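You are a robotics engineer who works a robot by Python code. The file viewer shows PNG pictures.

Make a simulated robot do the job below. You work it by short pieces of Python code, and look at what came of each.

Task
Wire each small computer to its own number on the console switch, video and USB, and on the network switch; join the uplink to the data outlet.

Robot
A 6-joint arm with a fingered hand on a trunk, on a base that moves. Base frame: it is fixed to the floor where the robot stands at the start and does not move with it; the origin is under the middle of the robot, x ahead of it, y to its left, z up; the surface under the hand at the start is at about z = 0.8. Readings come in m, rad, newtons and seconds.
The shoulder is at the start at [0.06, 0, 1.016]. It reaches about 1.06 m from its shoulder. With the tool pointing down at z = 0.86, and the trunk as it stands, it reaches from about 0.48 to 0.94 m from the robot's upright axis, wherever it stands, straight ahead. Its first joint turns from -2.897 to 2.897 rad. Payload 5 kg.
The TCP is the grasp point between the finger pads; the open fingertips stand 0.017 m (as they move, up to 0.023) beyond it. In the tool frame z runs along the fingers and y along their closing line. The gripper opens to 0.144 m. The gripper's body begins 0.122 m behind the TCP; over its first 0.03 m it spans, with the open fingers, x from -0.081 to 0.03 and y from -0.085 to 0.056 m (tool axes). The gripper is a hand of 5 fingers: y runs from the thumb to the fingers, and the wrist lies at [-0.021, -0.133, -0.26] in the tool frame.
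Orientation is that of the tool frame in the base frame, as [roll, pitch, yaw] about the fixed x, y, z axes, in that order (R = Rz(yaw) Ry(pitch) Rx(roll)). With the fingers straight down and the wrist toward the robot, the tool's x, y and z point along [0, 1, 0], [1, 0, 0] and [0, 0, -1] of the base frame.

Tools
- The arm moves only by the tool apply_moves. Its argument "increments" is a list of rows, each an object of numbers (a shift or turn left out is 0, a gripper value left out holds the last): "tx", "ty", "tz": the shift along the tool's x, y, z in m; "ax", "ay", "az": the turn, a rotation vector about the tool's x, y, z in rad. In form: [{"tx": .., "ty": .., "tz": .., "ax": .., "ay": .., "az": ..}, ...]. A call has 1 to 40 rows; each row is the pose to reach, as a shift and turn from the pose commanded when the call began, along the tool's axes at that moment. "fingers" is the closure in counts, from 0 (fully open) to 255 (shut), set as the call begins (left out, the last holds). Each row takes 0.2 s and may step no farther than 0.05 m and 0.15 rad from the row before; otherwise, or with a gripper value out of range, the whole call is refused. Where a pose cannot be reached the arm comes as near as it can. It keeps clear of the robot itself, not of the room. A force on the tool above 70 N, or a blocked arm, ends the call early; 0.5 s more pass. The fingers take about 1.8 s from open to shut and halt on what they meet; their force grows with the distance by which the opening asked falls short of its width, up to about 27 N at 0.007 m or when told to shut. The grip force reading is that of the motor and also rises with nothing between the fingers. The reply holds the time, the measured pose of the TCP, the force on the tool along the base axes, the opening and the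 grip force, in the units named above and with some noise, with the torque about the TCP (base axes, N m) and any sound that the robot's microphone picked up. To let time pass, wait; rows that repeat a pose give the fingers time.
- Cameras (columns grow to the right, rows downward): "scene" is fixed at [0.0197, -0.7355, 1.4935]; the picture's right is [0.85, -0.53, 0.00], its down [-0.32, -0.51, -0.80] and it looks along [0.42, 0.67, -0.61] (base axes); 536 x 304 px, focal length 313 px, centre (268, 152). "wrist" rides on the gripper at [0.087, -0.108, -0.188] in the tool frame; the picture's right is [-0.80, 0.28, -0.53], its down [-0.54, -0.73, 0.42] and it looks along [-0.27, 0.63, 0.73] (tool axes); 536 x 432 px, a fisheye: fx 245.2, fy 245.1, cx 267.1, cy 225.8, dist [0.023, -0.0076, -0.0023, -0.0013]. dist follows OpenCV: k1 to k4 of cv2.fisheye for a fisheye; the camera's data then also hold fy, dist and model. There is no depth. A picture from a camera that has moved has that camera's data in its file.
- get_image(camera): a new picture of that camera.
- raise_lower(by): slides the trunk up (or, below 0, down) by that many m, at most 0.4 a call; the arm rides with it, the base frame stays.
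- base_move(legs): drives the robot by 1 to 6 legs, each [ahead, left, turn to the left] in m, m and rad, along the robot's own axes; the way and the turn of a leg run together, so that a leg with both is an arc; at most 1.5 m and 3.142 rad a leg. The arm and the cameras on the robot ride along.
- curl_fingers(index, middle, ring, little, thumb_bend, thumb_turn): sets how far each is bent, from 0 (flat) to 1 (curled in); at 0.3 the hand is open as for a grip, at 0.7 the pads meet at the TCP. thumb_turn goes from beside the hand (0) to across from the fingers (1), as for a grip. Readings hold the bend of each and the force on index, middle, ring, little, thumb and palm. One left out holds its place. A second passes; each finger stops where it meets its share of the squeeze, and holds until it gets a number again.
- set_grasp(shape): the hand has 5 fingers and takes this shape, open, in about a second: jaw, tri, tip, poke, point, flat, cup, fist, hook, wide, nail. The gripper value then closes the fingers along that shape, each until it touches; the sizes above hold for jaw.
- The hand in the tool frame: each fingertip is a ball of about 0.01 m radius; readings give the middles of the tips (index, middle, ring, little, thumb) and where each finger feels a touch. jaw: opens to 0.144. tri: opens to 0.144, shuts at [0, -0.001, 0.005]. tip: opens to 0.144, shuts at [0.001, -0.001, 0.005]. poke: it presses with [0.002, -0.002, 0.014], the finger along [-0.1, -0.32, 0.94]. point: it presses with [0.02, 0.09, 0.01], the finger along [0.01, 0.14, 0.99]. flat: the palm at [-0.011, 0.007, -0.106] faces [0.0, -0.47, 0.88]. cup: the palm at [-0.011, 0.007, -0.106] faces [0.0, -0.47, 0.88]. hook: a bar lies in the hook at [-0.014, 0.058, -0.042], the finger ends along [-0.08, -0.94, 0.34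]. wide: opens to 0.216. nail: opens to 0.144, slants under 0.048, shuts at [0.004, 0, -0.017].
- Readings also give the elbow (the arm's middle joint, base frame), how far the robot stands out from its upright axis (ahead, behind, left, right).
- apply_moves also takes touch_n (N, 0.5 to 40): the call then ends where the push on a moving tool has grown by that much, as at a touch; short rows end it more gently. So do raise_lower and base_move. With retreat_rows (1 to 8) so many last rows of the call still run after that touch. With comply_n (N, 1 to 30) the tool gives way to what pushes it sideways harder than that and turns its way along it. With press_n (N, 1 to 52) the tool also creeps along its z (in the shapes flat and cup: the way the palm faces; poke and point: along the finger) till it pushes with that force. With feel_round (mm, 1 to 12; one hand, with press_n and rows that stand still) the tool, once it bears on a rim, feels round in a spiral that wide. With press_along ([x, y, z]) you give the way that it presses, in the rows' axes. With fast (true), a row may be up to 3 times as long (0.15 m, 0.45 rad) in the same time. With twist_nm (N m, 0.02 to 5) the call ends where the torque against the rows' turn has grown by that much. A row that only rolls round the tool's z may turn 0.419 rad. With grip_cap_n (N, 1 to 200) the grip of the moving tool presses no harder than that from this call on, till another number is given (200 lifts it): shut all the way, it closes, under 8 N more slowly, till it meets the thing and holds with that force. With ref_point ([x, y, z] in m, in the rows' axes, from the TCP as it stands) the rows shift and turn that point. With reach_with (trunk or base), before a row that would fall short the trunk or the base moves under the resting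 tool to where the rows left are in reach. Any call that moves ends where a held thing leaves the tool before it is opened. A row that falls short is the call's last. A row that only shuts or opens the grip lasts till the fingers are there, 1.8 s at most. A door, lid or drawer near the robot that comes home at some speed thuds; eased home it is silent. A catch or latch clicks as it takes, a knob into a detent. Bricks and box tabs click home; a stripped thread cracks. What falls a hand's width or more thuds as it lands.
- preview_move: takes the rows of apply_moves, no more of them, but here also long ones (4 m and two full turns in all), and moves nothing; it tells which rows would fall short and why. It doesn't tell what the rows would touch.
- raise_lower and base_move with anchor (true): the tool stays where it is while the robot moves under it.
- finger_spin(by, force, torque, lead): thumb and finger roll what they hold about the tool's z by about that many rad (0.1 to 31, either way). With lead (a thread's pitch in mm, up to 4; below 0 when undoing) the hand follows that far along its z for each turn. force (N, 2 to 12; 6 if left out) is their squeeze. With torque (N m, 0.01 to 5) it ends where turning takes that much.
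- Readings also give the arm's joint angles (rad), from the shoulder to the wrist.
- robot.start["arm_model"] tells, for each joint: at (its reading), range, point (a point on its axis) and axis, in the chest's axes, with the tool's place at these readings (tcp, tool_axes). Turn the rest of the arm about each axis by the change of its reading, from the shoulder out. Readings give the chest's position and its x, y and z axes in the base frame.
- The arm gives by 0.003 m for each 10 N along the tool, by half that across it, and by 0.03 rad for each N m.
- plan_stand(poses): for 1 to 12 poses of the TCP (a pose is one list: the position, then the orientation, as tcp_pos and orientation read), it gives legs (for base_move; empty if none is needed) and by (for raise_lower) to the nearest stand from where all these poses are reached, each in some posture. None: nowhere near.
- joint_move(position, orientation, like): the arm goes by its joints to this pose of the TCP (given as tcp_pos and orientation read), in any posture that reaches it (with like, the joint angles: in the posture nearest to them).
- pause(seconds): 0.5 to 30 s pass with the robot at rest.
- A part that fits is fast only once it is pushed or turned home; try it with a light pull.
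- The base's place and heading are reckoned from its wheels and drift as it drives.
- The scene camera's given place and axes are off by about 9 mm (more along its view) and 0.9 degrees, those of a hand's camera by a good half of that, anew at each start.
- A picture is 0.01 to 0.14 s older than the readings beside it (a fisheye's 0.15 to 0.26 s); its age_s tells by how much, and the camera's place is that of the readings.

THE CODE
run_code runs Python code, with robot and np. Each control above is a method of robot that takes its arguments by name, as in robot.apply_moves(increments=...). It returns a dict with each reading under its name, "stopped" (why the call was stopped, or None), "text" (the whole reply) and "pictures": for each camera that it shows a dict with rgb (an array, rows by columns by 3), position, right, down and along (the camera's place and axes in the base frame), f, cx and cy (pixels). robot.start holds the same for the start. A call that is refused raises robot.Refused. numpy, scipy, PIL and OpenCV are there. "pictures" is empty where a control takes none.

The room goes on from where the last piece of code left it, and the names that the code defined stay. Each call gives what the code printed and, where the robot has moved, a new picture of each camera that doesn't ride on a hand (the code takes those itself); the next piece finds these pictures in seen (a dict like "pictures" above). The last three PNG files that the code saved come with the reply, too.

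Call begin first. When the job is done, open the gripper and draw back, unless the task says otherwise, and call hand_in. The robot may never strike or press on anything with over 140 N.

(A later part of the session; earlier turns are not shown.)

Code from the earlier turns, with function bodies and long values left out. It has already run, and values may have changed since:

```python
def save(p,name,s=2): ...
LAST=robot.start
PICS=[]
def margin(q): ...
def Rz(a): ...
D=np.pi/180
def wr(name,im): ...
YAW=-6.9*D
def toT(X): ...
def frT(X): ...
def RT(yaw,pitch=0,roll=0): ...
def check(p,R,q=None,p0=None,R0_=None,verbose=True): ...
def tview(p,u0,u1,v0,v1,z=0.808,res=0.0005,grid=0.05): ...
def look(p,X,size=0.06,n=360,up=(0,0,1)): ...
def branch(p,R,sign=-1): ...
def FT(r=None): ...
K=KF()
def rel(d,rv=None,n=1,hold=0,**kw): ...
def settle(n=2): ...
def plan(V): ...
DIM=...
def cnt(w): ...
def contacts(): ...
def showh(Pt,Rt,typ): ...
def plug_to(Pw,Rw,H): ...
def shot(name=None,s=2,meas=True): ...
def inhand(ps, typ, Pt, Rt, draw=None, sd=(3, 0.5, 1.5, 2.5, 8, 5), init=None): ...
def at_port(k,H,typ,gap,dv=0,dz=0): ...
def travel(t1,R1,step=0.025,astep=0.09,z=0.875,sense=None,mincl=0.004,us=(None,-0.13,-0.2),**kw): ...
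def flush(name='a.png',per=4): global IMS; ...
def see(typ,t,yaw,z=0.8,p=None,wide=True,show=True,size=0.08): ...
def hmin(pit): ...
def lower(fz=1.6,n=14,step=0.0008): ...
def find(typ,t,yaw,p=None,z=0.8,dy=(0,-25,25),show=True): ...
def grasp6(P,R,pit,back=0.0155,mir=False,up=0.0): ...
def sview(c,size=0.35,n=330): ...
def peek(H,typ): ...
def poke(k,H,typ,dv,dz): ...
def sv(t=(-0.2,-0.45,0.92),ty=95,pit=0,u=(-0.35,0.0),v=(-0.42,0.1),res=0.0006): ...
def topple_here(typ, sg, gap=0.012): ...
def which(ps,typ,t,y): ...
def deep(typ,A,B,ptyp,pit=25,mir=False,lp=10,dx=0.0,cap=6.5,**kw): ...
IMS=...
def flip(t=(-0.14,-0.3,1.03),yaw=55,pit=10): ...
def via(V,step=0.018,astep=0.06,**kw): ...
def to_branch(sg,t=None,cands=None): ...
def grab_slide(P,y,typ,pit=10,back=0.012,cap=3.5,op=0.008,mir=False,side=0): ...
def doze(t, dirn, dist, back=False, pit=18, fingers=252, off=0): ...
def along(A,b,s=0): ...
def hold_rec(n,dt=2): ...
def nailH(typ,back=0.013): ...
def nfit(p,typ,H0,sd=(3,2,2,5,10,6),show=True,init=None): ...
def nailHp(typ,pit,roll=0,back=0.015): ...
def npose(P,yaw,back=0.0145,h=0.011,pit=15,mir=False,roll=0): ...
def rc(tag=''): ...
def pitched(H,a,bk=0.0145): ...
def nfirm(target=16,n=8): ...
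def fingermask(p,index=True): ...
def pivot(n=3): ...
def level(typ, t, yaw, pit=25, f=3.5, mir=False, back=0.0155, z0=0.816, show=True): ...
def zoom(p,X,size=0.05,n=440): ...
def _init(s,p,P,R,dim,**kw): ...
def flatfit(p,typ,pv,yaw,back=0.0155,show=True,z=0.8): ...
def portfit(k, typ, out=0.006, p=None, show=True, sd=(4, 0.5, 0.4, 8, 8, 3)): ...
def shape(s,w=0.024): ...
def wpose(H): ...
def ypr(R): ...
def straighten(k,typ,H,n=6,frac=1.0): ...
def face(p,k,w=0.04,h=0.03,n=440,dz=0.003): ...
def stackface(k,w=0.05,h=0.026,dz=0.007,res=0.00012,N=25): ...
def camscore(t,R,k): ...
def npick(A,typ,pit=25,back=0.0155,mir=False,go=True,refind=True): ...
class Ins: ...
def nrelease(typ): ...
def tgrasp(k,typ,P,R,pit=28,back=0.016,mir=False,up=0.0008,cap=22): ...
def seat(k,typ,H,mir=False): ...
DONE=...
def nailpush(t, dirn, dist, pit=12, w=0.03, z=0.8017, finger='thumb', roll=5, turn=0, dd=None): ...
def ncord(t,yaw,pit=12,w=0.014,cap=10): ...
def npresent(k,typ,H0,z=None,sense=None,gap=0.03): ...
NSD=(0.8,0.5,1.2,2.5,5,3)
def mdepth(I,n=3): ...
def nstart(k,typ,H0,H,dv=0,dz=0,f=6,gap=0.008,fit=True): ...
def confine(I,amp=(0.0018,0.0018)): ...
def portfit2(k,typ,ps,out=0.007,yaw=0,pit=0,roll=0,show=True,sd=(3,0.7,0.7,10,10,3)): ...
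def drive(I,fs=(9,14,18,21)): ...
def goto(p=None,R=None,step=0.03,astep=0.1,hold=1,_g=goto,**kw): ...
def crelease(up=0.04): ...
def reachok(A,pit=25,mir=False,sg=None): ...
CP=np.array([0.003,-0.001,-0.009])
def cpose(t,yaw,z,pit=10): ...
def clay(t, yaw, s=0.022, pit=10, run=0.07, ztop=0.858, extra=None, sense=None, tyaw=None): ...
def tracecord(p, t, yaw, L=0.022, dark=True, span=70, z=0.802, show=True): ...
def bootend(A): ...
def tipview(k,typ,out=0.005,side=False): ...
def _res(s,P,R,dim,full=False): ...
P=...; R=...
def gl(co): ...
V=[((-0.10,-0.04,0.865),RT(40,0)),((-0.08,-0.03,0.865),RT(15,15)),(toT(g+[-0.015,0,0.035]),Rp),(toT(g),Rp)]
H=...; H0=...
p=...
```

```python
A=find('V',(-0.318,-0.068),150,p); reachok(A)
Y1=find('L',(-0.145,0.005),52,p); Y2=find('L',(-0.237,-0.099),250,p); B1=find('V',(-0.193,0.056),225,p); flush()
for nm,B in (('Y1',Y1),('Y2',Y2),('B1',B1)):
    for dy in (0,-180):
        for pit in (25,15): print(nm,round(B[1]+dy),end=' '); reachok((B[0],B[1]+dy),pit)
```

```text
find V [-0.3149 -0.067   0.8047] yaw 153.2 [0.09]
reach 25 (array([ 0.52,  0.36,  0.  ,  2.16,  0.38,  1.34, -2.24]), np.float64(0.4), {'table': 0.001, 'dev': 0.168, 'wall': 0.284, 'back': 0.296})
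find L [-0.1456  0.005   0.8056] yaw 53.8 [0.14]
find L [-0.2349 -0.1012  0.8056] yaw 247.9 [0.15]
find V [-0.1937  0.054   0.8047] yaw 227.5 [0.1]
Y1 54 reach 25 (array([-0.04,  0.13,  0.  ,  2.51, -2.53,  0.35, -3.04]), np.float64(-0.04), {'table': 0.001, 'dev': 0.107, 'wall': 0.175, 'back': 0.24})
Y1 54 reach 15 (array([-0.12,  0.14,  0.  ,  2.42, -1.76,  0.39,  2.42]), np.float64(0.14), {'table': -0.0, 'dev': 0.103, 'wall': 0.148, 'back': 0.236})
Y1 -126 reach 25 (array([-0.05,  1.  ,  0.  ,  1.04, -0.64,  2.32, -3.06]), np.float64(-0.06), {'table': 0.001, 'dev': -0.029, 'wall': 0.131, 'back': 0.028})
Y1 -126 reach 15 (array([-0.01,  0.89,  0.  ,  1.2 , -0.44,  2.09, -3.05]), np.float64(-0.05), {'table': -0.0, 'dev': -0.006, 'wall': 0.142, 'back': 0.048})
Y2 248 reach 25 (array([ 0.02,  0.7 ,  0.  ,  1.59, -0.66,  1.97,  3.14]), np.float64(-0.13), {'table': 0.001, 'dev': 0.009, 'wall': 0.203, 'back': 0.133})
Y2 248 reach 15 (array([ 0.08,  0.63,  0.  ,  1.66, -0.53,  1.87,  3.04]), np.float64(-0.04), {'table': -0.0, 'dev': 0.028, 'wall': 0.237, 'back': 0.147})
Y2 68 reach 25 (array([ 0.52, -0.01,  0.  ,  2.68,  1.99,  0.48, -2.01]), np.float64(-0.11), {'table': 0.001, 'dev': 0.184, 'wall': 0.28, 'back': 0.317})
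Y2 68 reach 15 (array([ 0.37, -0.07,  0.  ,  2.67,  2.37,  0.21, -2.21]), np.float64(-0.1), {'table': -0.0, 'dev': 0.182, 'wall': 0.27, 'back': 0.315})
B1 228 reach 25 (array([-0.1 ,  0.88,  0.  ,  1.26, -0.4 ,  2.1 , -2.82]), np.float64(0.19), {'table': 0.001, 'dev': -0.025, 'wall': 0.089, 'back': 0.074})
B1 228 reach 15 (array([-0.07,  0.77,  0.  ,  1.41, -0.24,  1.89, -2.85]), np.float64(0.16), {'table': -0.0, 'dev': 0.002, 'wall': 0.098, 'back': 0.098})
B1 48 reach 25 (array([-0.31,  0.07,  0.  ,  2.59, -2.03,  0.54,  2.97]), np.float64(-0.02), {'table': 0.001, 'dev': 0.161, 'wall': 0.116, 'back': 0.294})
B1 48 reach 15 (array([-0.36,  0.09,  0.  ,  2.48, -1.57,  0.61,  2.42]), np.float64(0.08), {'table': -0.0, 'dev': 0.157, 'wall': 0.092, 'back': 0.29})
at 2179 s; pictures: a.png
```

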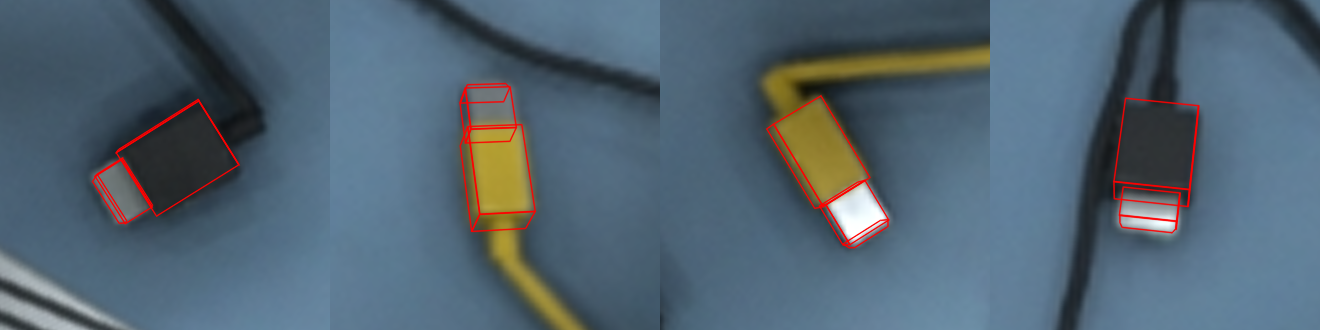

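```python
def centre(B,typ,d=0.012): return B[0]-Rz(YAW+B[1]*D)@[d,0,0]
def nstack(typ,H,B,ptyp,yaw,sense=None,z=0.85,com=0.0125):
    Rb=Rz(YAW+yaw*D); Pw=centre(B,ptyp)+Rb@[com,0,0]; Pw[2]=0.8+DIM[ptyp][2]+DIM[typ][2]/2
    g,Rp=plug_to(Pw,Rb,H); travel(toT(g+[0,0,0.015]),Rp,z=z,step=0.015,astep=0.07,sense=sense,mincl=0.002); settle(1)
    shot(); H=inhand([PICS[-1]],typ,*H,IMS,sd=(0.8,0.5,1.2,1.5,3,3)); showh(*H,typ); g,Rp=plug_to(Pw,Rb,H); goto(g+[0,0,0.004],Rp,step=0.004); lower(fz=1.3,n=10); print('stack z %.1f'%((K.p-g)[2]*1e3),np.round(FT(),1))
    rel((0,0,0.0004),hold=1,fingers=255,grip_cap_n=3); rel((0,0,0),hold=3,fingers=cnt(DIM[typ][1]+0.004)); rel((0,0,0),hold=2,fingers=cnt(DIM[typ][1]+0.010)); rel((0,0,0.035),n=5,hold=1); return Pw
try:
    reachok((Y2[0],205),20); H0=npick(A,'V',pit=20); rel((0,0,0.014),n=3,hold=1); rc('lift')
    Pw=nstack('V',H0,Y2,'L',205); shape('tip',0.029); p=shot('b.png'); S=find('V',toT(Pw)[:2],205,p,z=0.8112)
finally: flush()
```

```text
reach 20 (array([ 0.28,  0.67,  0.  ,  1.62, -0.21,  1.82, -2.76]), np.float64(0.25), {'table': 0.0, 'dev': 0.014, 'wall': 0.277, 'back': 0.13})
find V [-0.3151 -0.0671  0.8047] yaw 149.8 [0.03]
ball h 11.5
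down w 0.0317 ff 0.1 3.9 F [-0.1 -1.3  3.6] None [[3.4, 26.2, -16.5], [3.6, -26.5, -18.4]]
shut w 0.0141 ff 16.8 19.0 F [-0.2 -1.   2.7] [[-2.5, -6.7, 3.8], [-2.3, 8.2, 4.4]] [[5.9, 15.9, -16.5], [3.1, -18.9, -18.2]]
  nose [24.3 -0.9 -1.8] roll 0.1 yaw 0.1 pitch 19.9 contacts in plug [[-15.0, -9.7, 5.5], [-17.5, 10.0, 5.3]]
lift w 0.0137 ff 8.9 8.7 F [ 0.1 -0.2 -1.7] [[-0.7, -7.4, 1.9], [-0.9, 8.4, 2.7]] [[4.3, 16.2, -16.2], [3.1, -20.0, -18.5]]
  nose [25.  -0.3 -2.8] roll -0.0 yaw -1.7 pitch 19.0 contacts in plug [[-15.5, -10.1, 3.7], [-16.6, 9.9, 4.4]]
stack z -0.5 [0.4 0.1 2. ]
find V [-0.2441 -0.0961  0.8159] yaw 202.0 [0.16]
at 2225 s; pictures: scene, b.png, a.png
```

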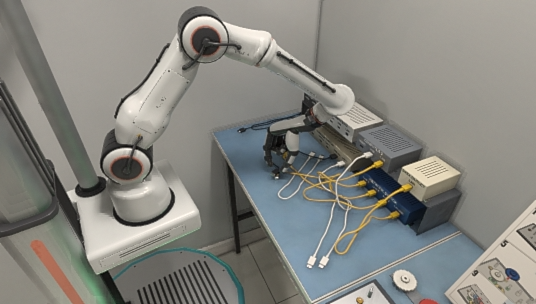

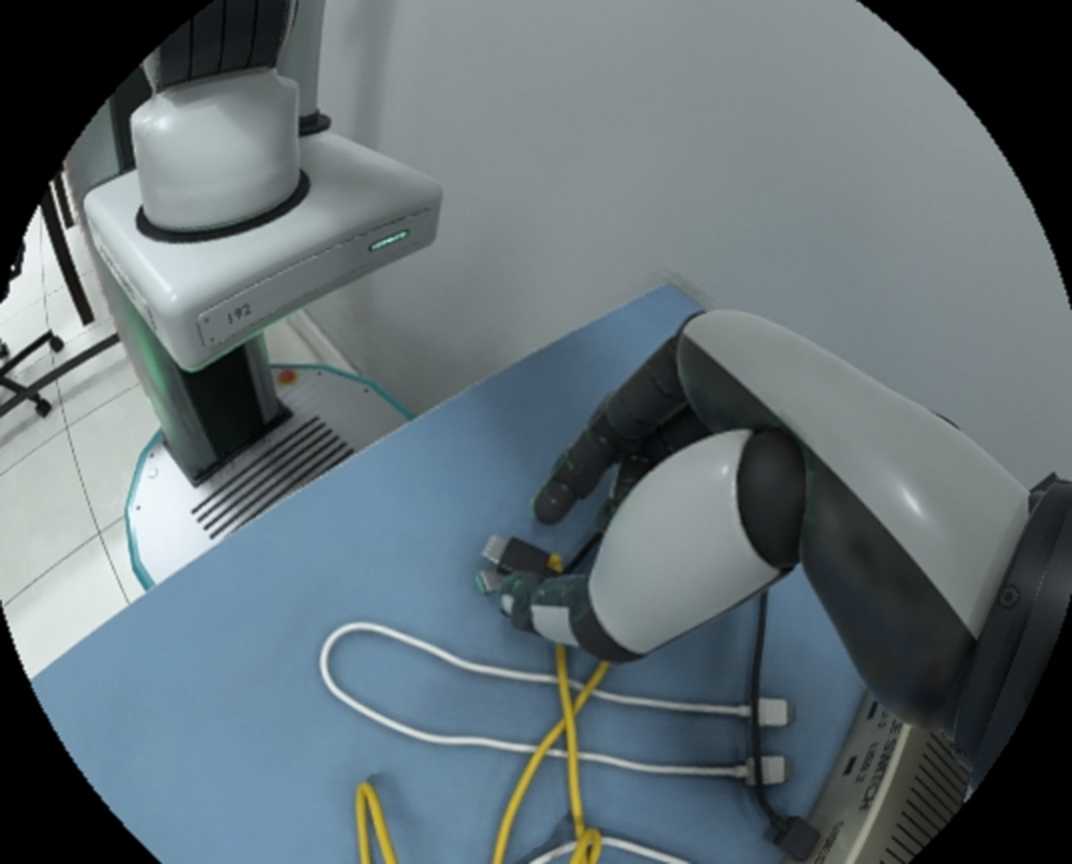

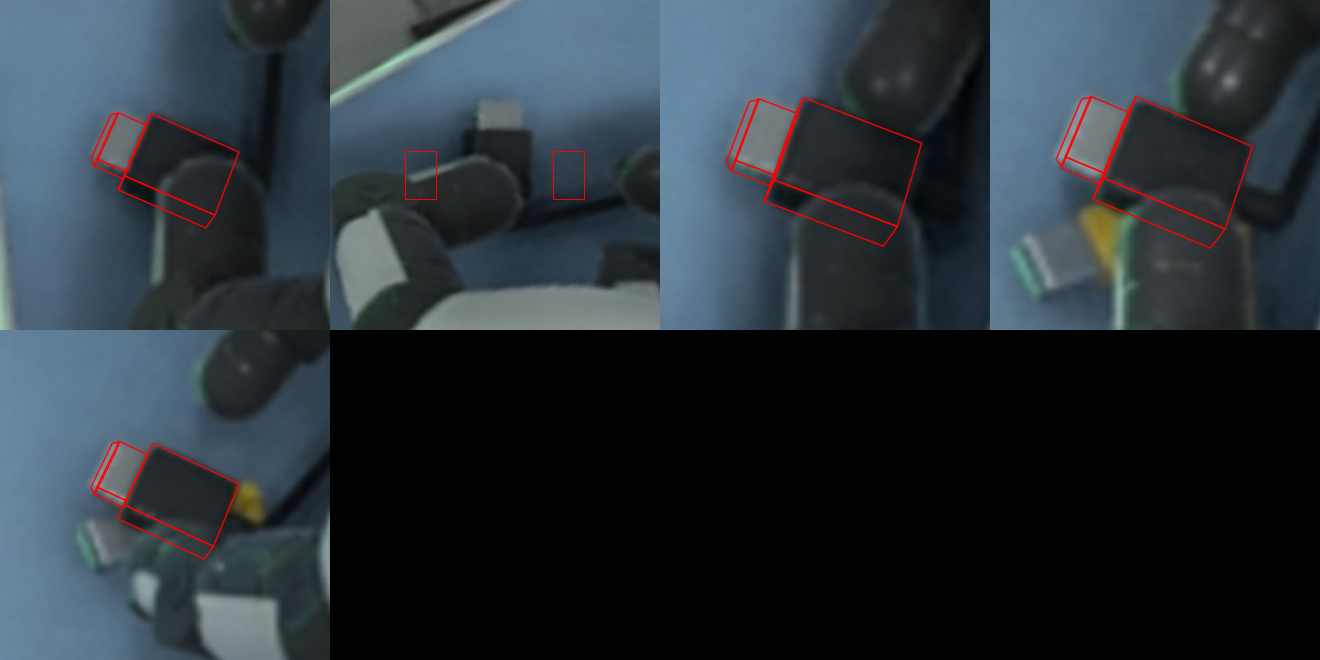

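```python
def sgrasp(typ,S,zb,pit=22,back=0.0148,up=0.0008,mir=False):
    P,y=S; g,Rp=grasp6(P,Rz(YAW+y*D),pit,back=back,up=up,mir=mir); goto(g+[0,0,0.014],Rp,step=0.008,astep=0.06,fingers=cnt(DIM[typ][1]+0.009)); settle(1)
    P,y=see(typ,toT(P)[:2],y,z=zb,wide=False); hm=0.8+hmin(-pit if mir else pit)+0.0006; up=max(up,hm-P[2])
    H=tgrasp(None,typ,P,Rz(YAW+y*D),pit=pit,back=back,up=up,mir=mir,cap=8)
    if contacts() is None: raise RuntimeError('no grip')
    rel((0,0,0.012),n=3); rel((0,0,0),hold=4,fingers=255,grip_cap_n=21); rc('firm')
    if contacts() is None: raise RuntimeError('lost')
    shot(); H2=inhand([PICS[-1]],typ,*H,IMS,sd=NSD); showh(*H2,typ); return H,H2
try:
    H0,H=sgrasp('V',S,0.8112,pit=20,up=0.0018)
finally: flush()
```

```text
see V [-0.2436 -0.0963  0.8159] yaw 202.1 [0.14]
tgrasp w 0.0161 ff 6.5 6.3 F [ 0.  -0.3  0.2] [[0.2, -7.9, 0.3], [0.4, 9.2, -0.4]] [[1.2, 17.8, 6.2], [-0.1, -19.3, 4.2]]
  nose [21.6 -1.2 14.3] roll 0.1 yaw 0.0 pitch 20.0 contacts in plug [[-13.1, -11.1, 0.4], [-15.1, 8.9, 2.6]]
firm w 0.0158 ff 18.7 18.7 F [ 0.3  0.  -0.1] [[0.2, -4.7, 0.1], [0.5, 8.0, 0.0]] [[1.4, 16.3, 5.1], [-0.2, -17.1, 4.0]]
  nose [22.   0.5 13.1] roll -1.0 yaw 0.4 pitch 20.1 contacts in plug [[-13.5, -9.4, -0.2], [-15.3, 9.7, 0.9]]
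at 2238 s; pictures: scene, a.png
```

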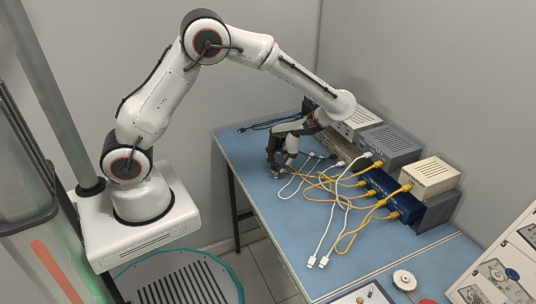

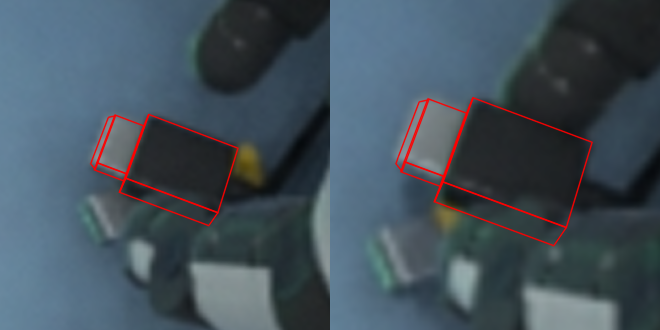

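```python
try:
    H=npresent('C3V','V',H0,z=0.93,sense=-1); save(PICS[-1],'b.png')
    I=nstart('C3V','V',H0,H,gap=0.007)
    if I.depth()>2.0 and drive(I): seat('C3V','V',I.H); DONE.append('C3V')
finally: flush()
```

```text
at C3V w 0.0157 ff 18.6 18.6 F [-0.3  0.3  0.4] [[-0.5, -6.9, -1.2], [0.5, 8.7, -0.1]] [[1.3, 17.2, 6.3], [-0.2, -17.1, 4.0]]
  nose [22.3  0.9 13.6] roll 0.5 yaw 0.5 pitch 19.2 contacts in plug [[-14.6, -9.5, 1.1], [-16.2, 9.4, 2.1]]
  nose [22.   0.8 13.6] roll 1.0 yaw 0.5 pitch 19.8 contacts in plug [[-14.5, -9.9, 0.9], [-14.9, 10.1, 1.8]]
 x [-0.5  0.   0. ] a [0. 0. 0.] F [ 0.5 -0.3 -0.3] d -0.3 ff 18.6 18.6
 x [0.7 0.  0. ] a [0. 0. 0.] F [-0.7  0.1 -0.3] d 0.4 ff 18.7 18.3
 x [1.9 0.  0. ] a [0. 0. 0.] F [-1.5 -0.3 -0.4] d 1.2 ff 18.7 18.4
 x [3.1 0.  0. ] a [0. 0. 0.] F [-3.   0.1  0.1] d 1.7 ff 18.7 18.5
 x [4.3 0.  0. ] a [0. 0. 0.] F [-3.9 -0.3 -0.2] d 2.6 ff 18.8 18.7
 x [5.3 0.  0. ] a [0. 0. 0.] F [-5.  -0.7  0.1] d 3.0 ff 19.2 18.3
 x [ 5.7 -0.2  0. ] a [0. 0. 0.] F [-5.6 -0.8  0.2] d 3.2 ff 20.4 19.5
nose [ 2.6 -0.6 -0.9]
 w 0.0158 ff 20.2 19.5 F [-5.6 -1.2  0.2] [[0.2, -7.1, -1.7], [-0.5, 8.8, 1.6]] [[0.9, 18.3, 6.1], [-0.5, -17.2, 2.4]]
drive [ 4.  -1.4 -0.6] x [ 8.4 -0.5  0.6] a [0. 0. 0.] F [-8.7 -0.   0.6] d 4.5 ff 18.9 19.1
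HEARD ['heard: snap']
drive [10.7  1.  -1.2] x [14.8 -0.5  0.7] a [0. 0. 0.] F [-10.4   0.6  -0.4] d 10.1 ff 18.5 19.2
home [11.2  1.  -1.7] [-13.8   0.7   0.2] []
pull [ 7.5 -0.5 -0. ] [ 3.4  0.8 -2.6]
portfit C3V gap -1.1 [-0.1  0.1] ypr [-1.6 -0.5  1.5] [np.float64(0.162)]
at 2279 s; pictures: scene, b.png, a.png
```

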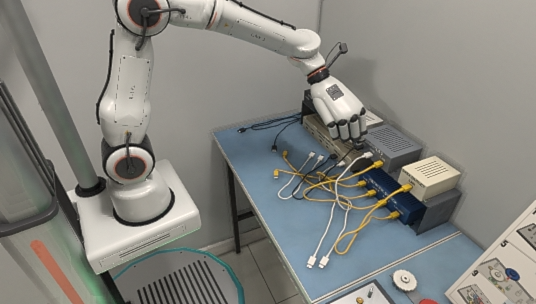

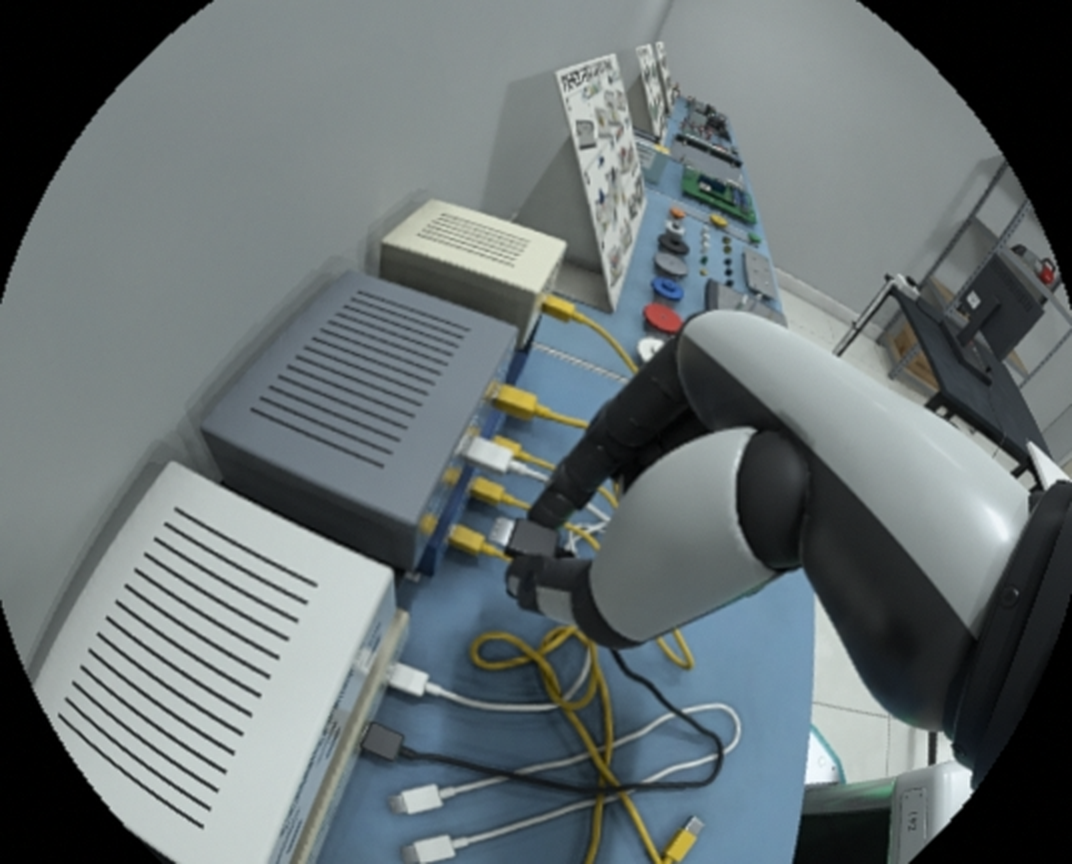

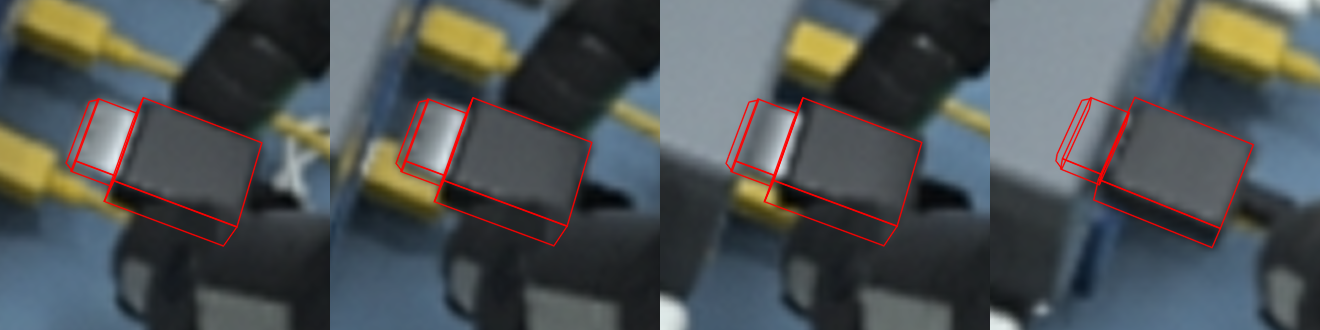

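```python
def survey2(poses,u=(-0.36,0.02),v=(-0.5,0.27),res=0.0006):
    ims=[];ws=[];ps_=[]
    for t,ty,pit in poses:
        travel(t,RT(ty,pit),z=t[2]); p=shot(); ps_.append(p)
    return ps_
try:
    rel((-0.06,0.03,0.02),n=3); ps1=survey2([((-0.2,-0.42,0.98),100,0)]); p=ps1[0]; wr('b.png',tview(p,-0.36,0.02,-0.5,0.27,res=0.0006,z=0.805)); save(p,'c.png')
finally: flush()
```

```text
at 2287 s; pictures: scene, b.png, c.png
```

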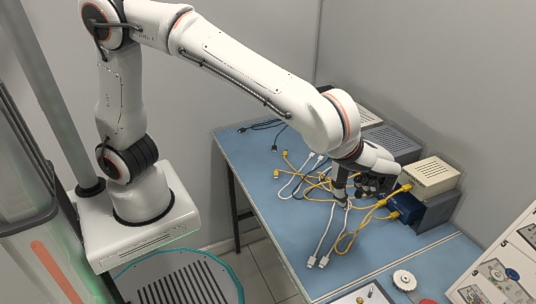

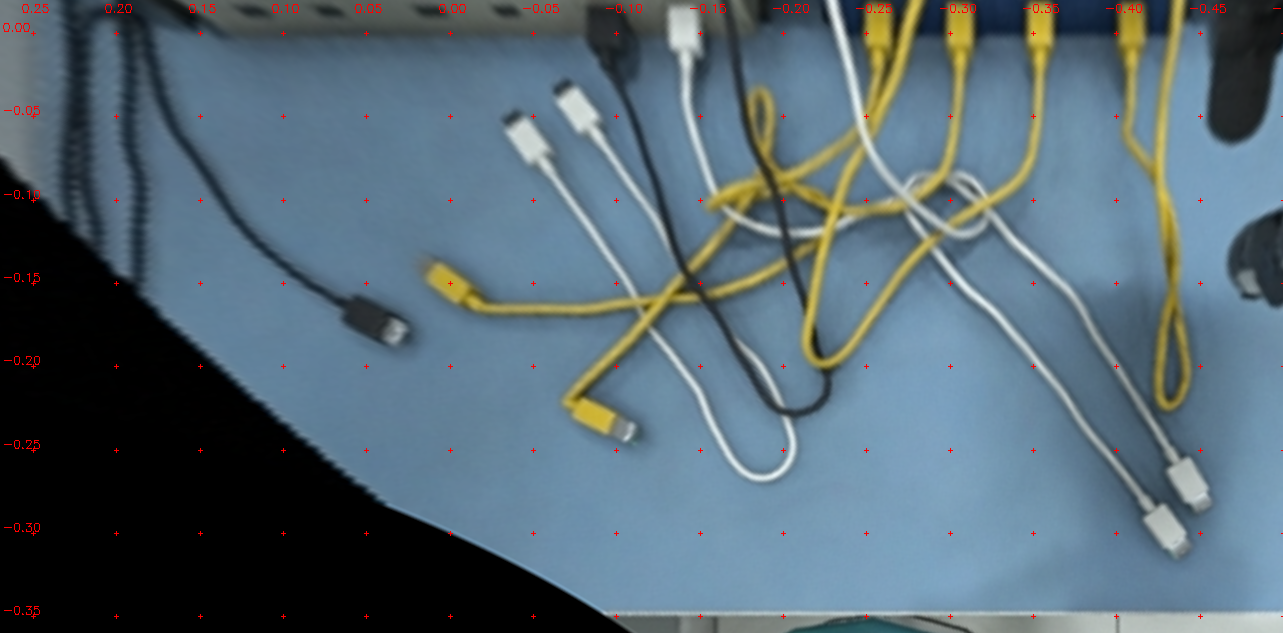

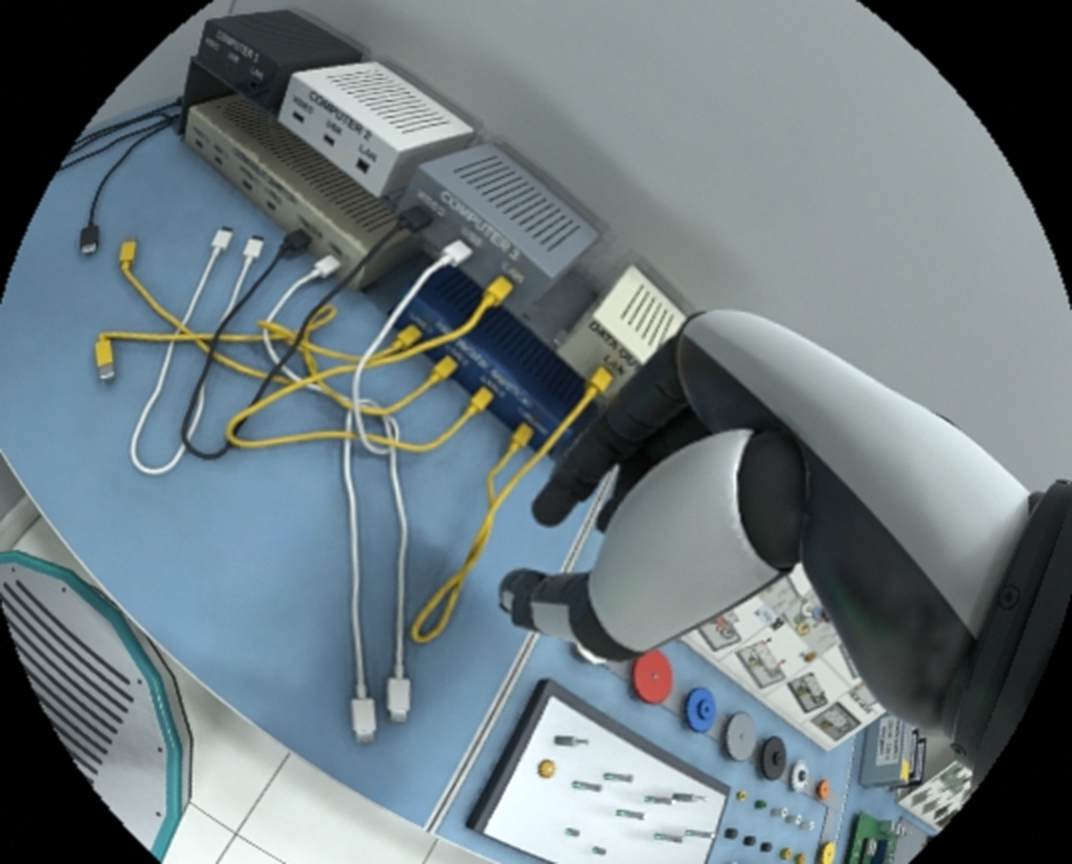

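```python
try:
    V=[((-0.21,-0.36,0.93),RT(75,0,-10)),((-0.2,-0.40,0.90),RT(60,-25,-45))]; plan(V); via(V); pa=shot('c.png'); print(toT(pa['position']))
    X=frT((-0.11,-0.29,0.81)); wr('b.png',np.hstack([look(pa,X,0.17,600),look(ps1[0],X,0.17,600)]))
finally: flush()
```

```text
q [ 0.89 -0.09  0.    2.28  0.98  0.47 -1.55] margin 0.29 jump 0.08 err 0.0000 {'table': 0.114, 'dev': 0.15, 'wall': 0.272, 'back': 0.271}
q [ 0.51  0.21  0.    2.6   3.26  1.41 -4.01] margin -1.01 jump 0.35 err 0.0001 {'table': 0.076, 'dev': 0.158, 'wall': 0.26, 'back': 0.289}
Traceback (most recent call last):
  File "code217", line 2, in <module>
    V=[((-0.21,-0.36,0.93),RT(75,0,-10)),((-0.2,-0.40,0.90),RT(60,-25,-45))]; plan(V); via(V); pa=shot('c.png'); print(toT(pa['position']))
                                                                                       ~~~^^^
  File "code119", line 3, in via
    ps=[(frT(t),R) for t,R in V]; q,M,J,E,C=chain(ps); assert M>0.03 and J<0.36 and E<0.002 and min(C.values())>0.003,(M,J,E,C)
                                                              ^^^^^^^^^^^^^^^^^^^^^^^^^^^^^^^^^^^^^^^^^^^^^^^^^^^^^^^
AssertionError: (np.float64(-1.012224176900454), np.float64(0.3505309131456886), np.float64(9.696426709204675e-05), {'table': 0.076, 'dev': 0.15, 'wall': 0.26, 'back': 0.271})
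at 2287 s; pictures: none, as the robot has not moved
```

```python
try:
    travel((-0.27,-0.40,0.90),RT(80,0),z=0.95); p=shot(); W3a=find('U',(-0.305,-0.435),212,p); W3b=find('U',(-0.277,-0.45),212,p); q,y=tracecord(p,bootend(W3a),W3a[1],L=0.035); print(q,y)
    for ty,pit in ((y-180,-10),(y,10)):
        g,Rp=npose(frT((*q,0.8)),ty,pit=pit); s=branch(g,Rp,1); print(ty,pit,np.round(s,2),margin(s))
    wr('b.png',tview(p,-0.35,-0.05,-0.5,-0.2,res=0.0004,z=0.803))
finally: flush()
```

```text
find U [-0.3055 -0.4356  0.804 ] yaw 215.7 [0.07]
find U [-0.2621 -0.4464  0.804 ] yaw 220.6 [0.18]
cord at [-0.2505 -0.3948] heading 221 score 120
[-0.2505 -0.3948] 220.66177916522514
40.66177916522514 -10 [ 0.72  0.17  0.    2.32 -1.5   0.35  1.44] 0.24527234723549762
220.66177916522514 10 [ 0.71  0.82  0.    1.3  -0.67  2.08  2.77] 0.23486547105242828
at 2289 s; pictures: scene, b.png, a.png
```

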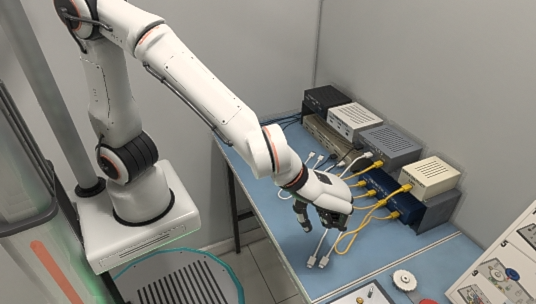

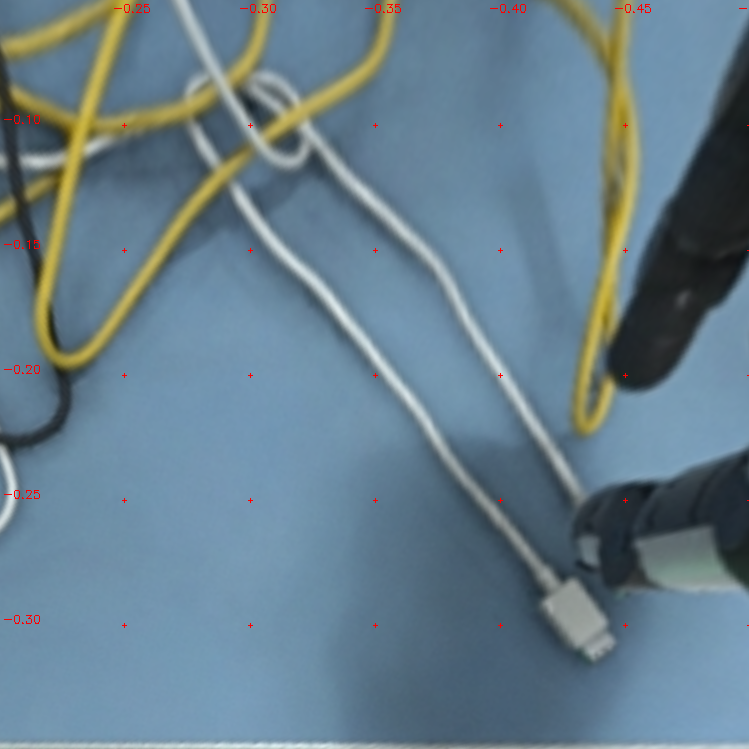

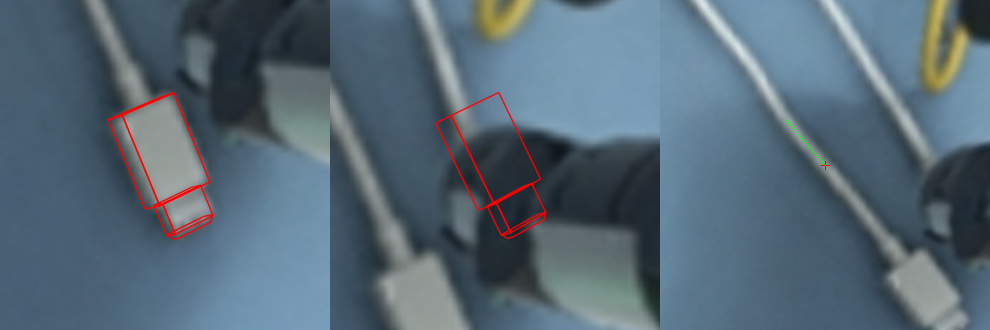

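```python
def cmove(t,yaw,z,pit=0,step=0.01,fmax=3.0):
    g,R=cpose(t,yaw,z,pit); q,m,j,e,cl=check(g,R,verbose=False); assert m>0.03 and j<0.36 and cl['dev']>0.003 and cl['wall']>0.0,(q,m,j,cl)
    r=goto(g,R,step=step,astep=0.06,hold=2,touch_n=fmax); print('cmove',np.round(toT(K.p+K.R@CP),3),np.round(FT(),1)); return not r['stopped']
try:
    ncord(q,y-180,pit=-6); cmove((-0.29,-0.37),35,0.85,-10); cmove((-0.31,-0.30),10,0.86,-12); sview((-0.17,-0.35,0.82),0.35); save(shot(),'b.png')
finally: flush()
```

```text
ball h 12.3
cord w 0.0003 ff 4.6 0.0 F [ 1.3 -1.2  4.8] None [[5.1, 9.1, -14.9], [2.5, -7.4, -17.2]]
cord up w 0.0003 ff 0.0 0.0 F [-0.3 -0.7  0.7] None [[5.1, 9.1, -14.9], [2.5, -7.4, -17.2]]
cmove [-0.29 -0.37  0.85] [ 0.3  0.5 -0.4]
cmove [-0.309 -0.3    0.86 ] [ 0.   0.1 -0. ]
at 2322 s; pictures: scene, b.png, a.png
```

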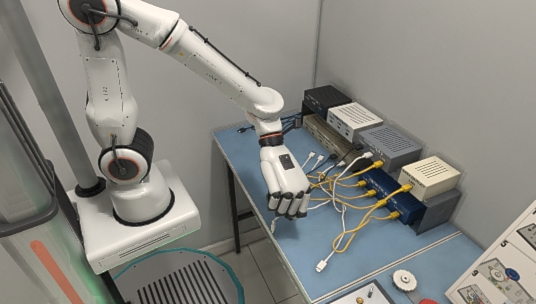

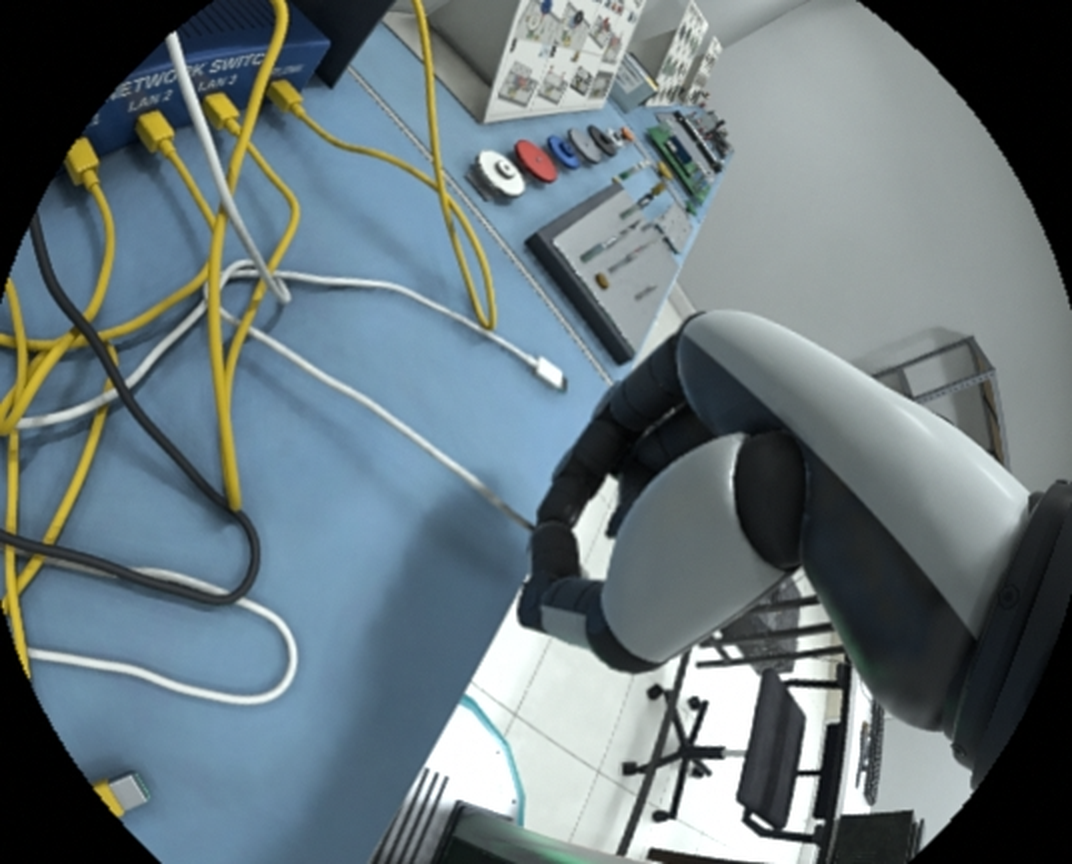

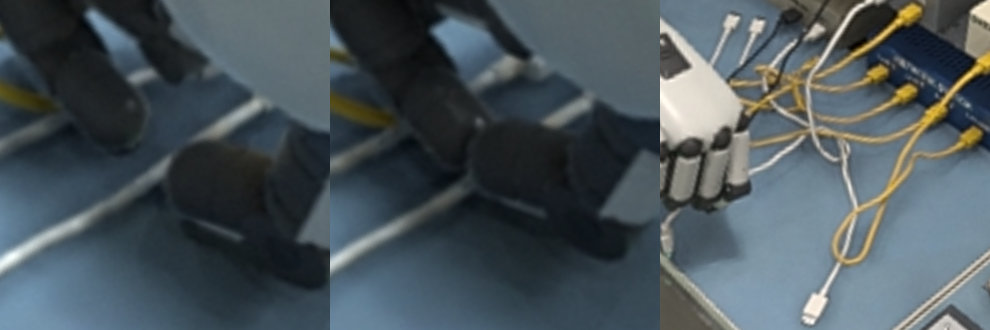

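```python
try:
    X=frT((-0.12,-0.29,0.81)); IMS.append(look(PICS[-1],X,0.12,330))
    for t,y in (((-0.315,-0.24),-5),((-0.315,-0.17),-20),((-0.31,-0.11),-35)):
        ok=cmove(t,y,0.865,-12); IMS.append(look(shot(),X,0.16,330))
        if not ok: break
    save(PICS[-1],'b.png')
finally: flush()
```

```text
cmove [-0.314 -0.24   0.864] [0.2 0.  0. ]
cmove [-0.315 -0.17   0.866] [ 0.3  0.2 -0.2]
cmove [-0.31  -0.11   0.866] [-0.2  0.  -0.1]
at 2333 s; pictures: scene, b.png, a.png
```

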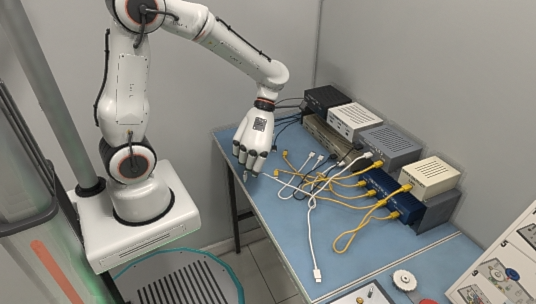

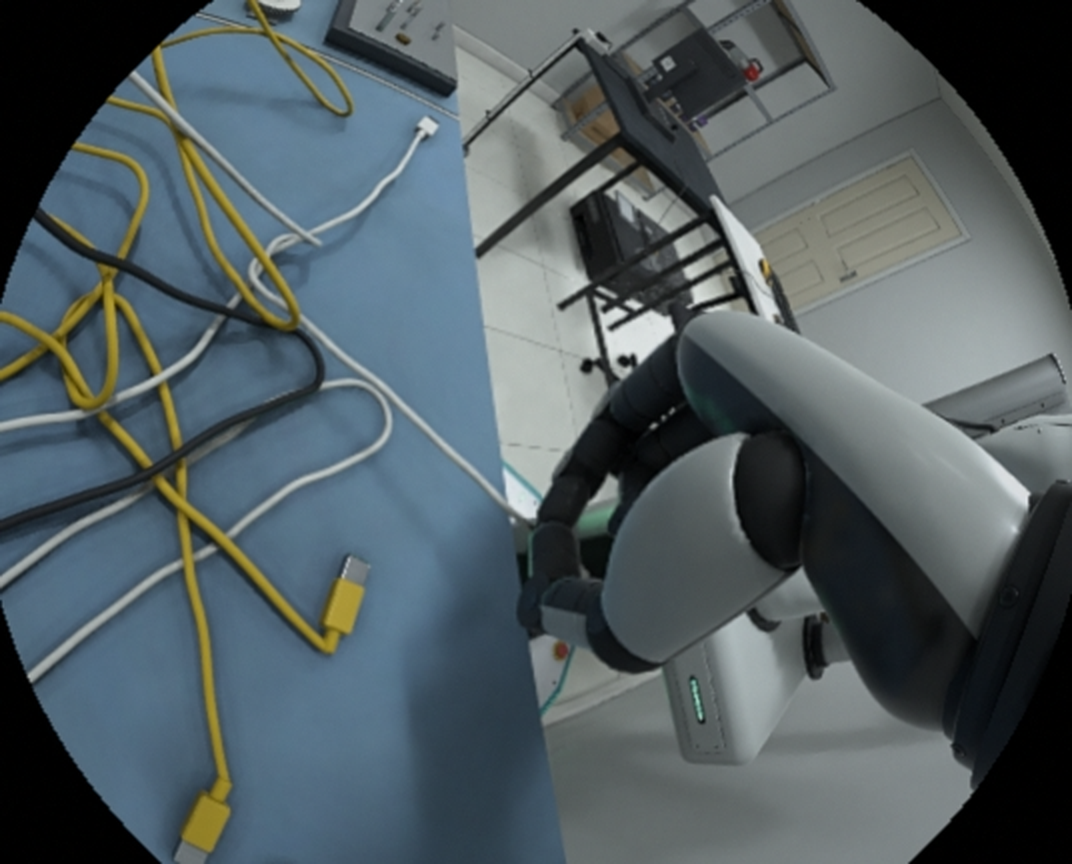

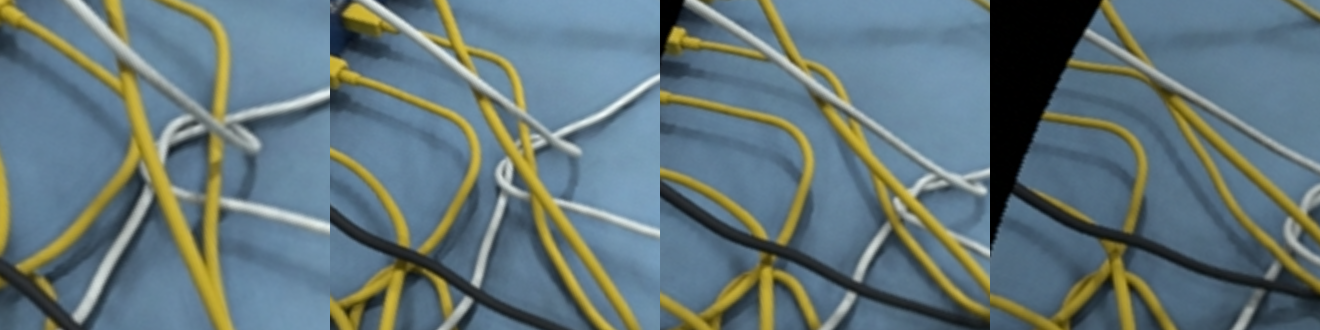

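```python
def tug(d,n,fmax=1.6,every=3,X=None,size=0.3,rv=None):
    for i in range(n):
        rel(d,rv=rv,n=2,hold=3); f=FT(); print(np.round(toT(K.p+K.R@CP),3),np.round(f,1))
        if X is not None and i%every==every-1: IMS.append(look(shot(),X,size,330))
        if np.linalg.norm(f)>fmax or LAST['stopped']: return False
    return True
try:
    tug((0,0.015,0),6,X=frT((-0.22,-0.30,0.81)),every=2); save(shot(),'b.png')
finally: flush()
```

```text
[-0.31  -0.095  0.866] [ 0.4 -0.2 -0.1]
[-0.31  -0.08   0.866] [ 0.4  0.2 -0.2]
[-0.31  -0.066  0.866] [-0.1  0.   0. ]
[-0.31  -0.05   0.865] [-0.5  0.2  0.1]
[-0.31  -0.035  0.866] [ 0.3 -0.1 -0. ]
[-0.31  -0.02   0.866] [-0.4 -0.1 -0.2]
at 2342 s; pictures: scene, b.png, a.png
```

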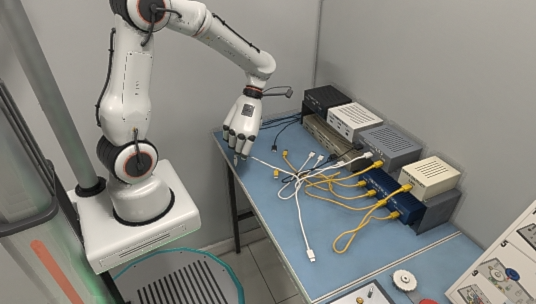

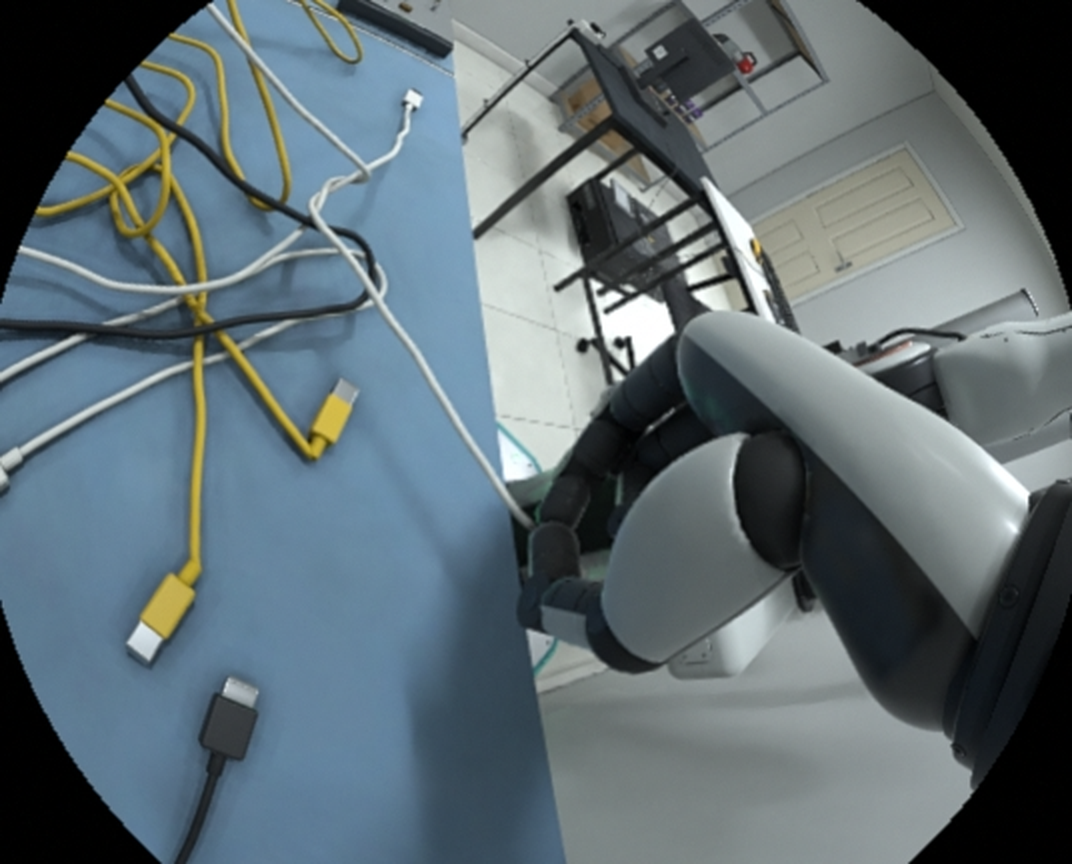

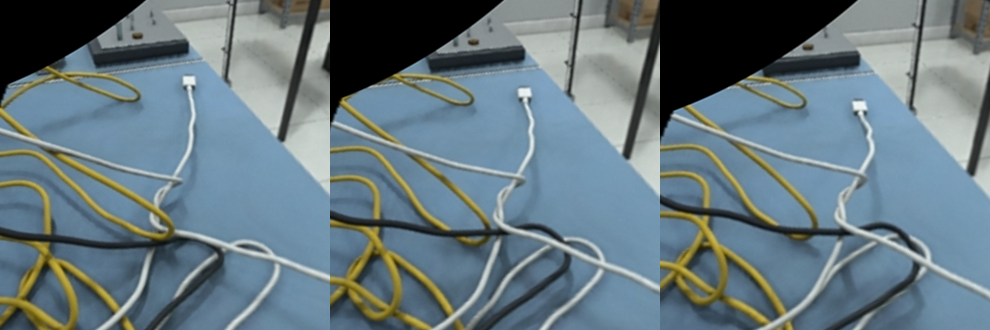

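```python
try:
    ok=cmove((-0.305,0.01),-65,0.87,-12)
    if ok: tug((0.002,0.015,0.002),7,X=frT((-0.22,-0.24,0.82)),every=2,size=0.25)
    save(shot(),'b.png'); print(check(K.p,K.R)[4])
finally: flush()
```

```text
cmove [-0.305  0.01   0.869] [-0.2 -0.2 -0. ]
[-0.303  0.025  0.871] [0.1 0.1 0.1]
[-0.301  0.04   0.874] [ 0.  -0.4 -0.1]
[-0.299  0.055  0.876] [0.3 0.3 0. ]
[-0.297  0.07   0.877] [ 0.1  0.  -0. ]
[-0.295  0.085  0.879] [ 0.1  0.1 -0.2]
[-0.293  0.1    0.881] [ 0.2 -0.  -0.1]
[-0.291  0.115  0.883] [-0.  -0.2 -0.1]
q [-0.31  0.4   0.    1.75 -0.5   2.02  2.35] margin 0.65 jump 0.01 err 0.0000 {'table': 0.061, 'dev': 0.131, 'wall': 0.034, 'back': 0.232}
{'table': 0.061, 'dev': 0.131, 'wall': 0.034, 'back': 0.232}
at 2354 s; pictures: scene, b.png, a.png
```

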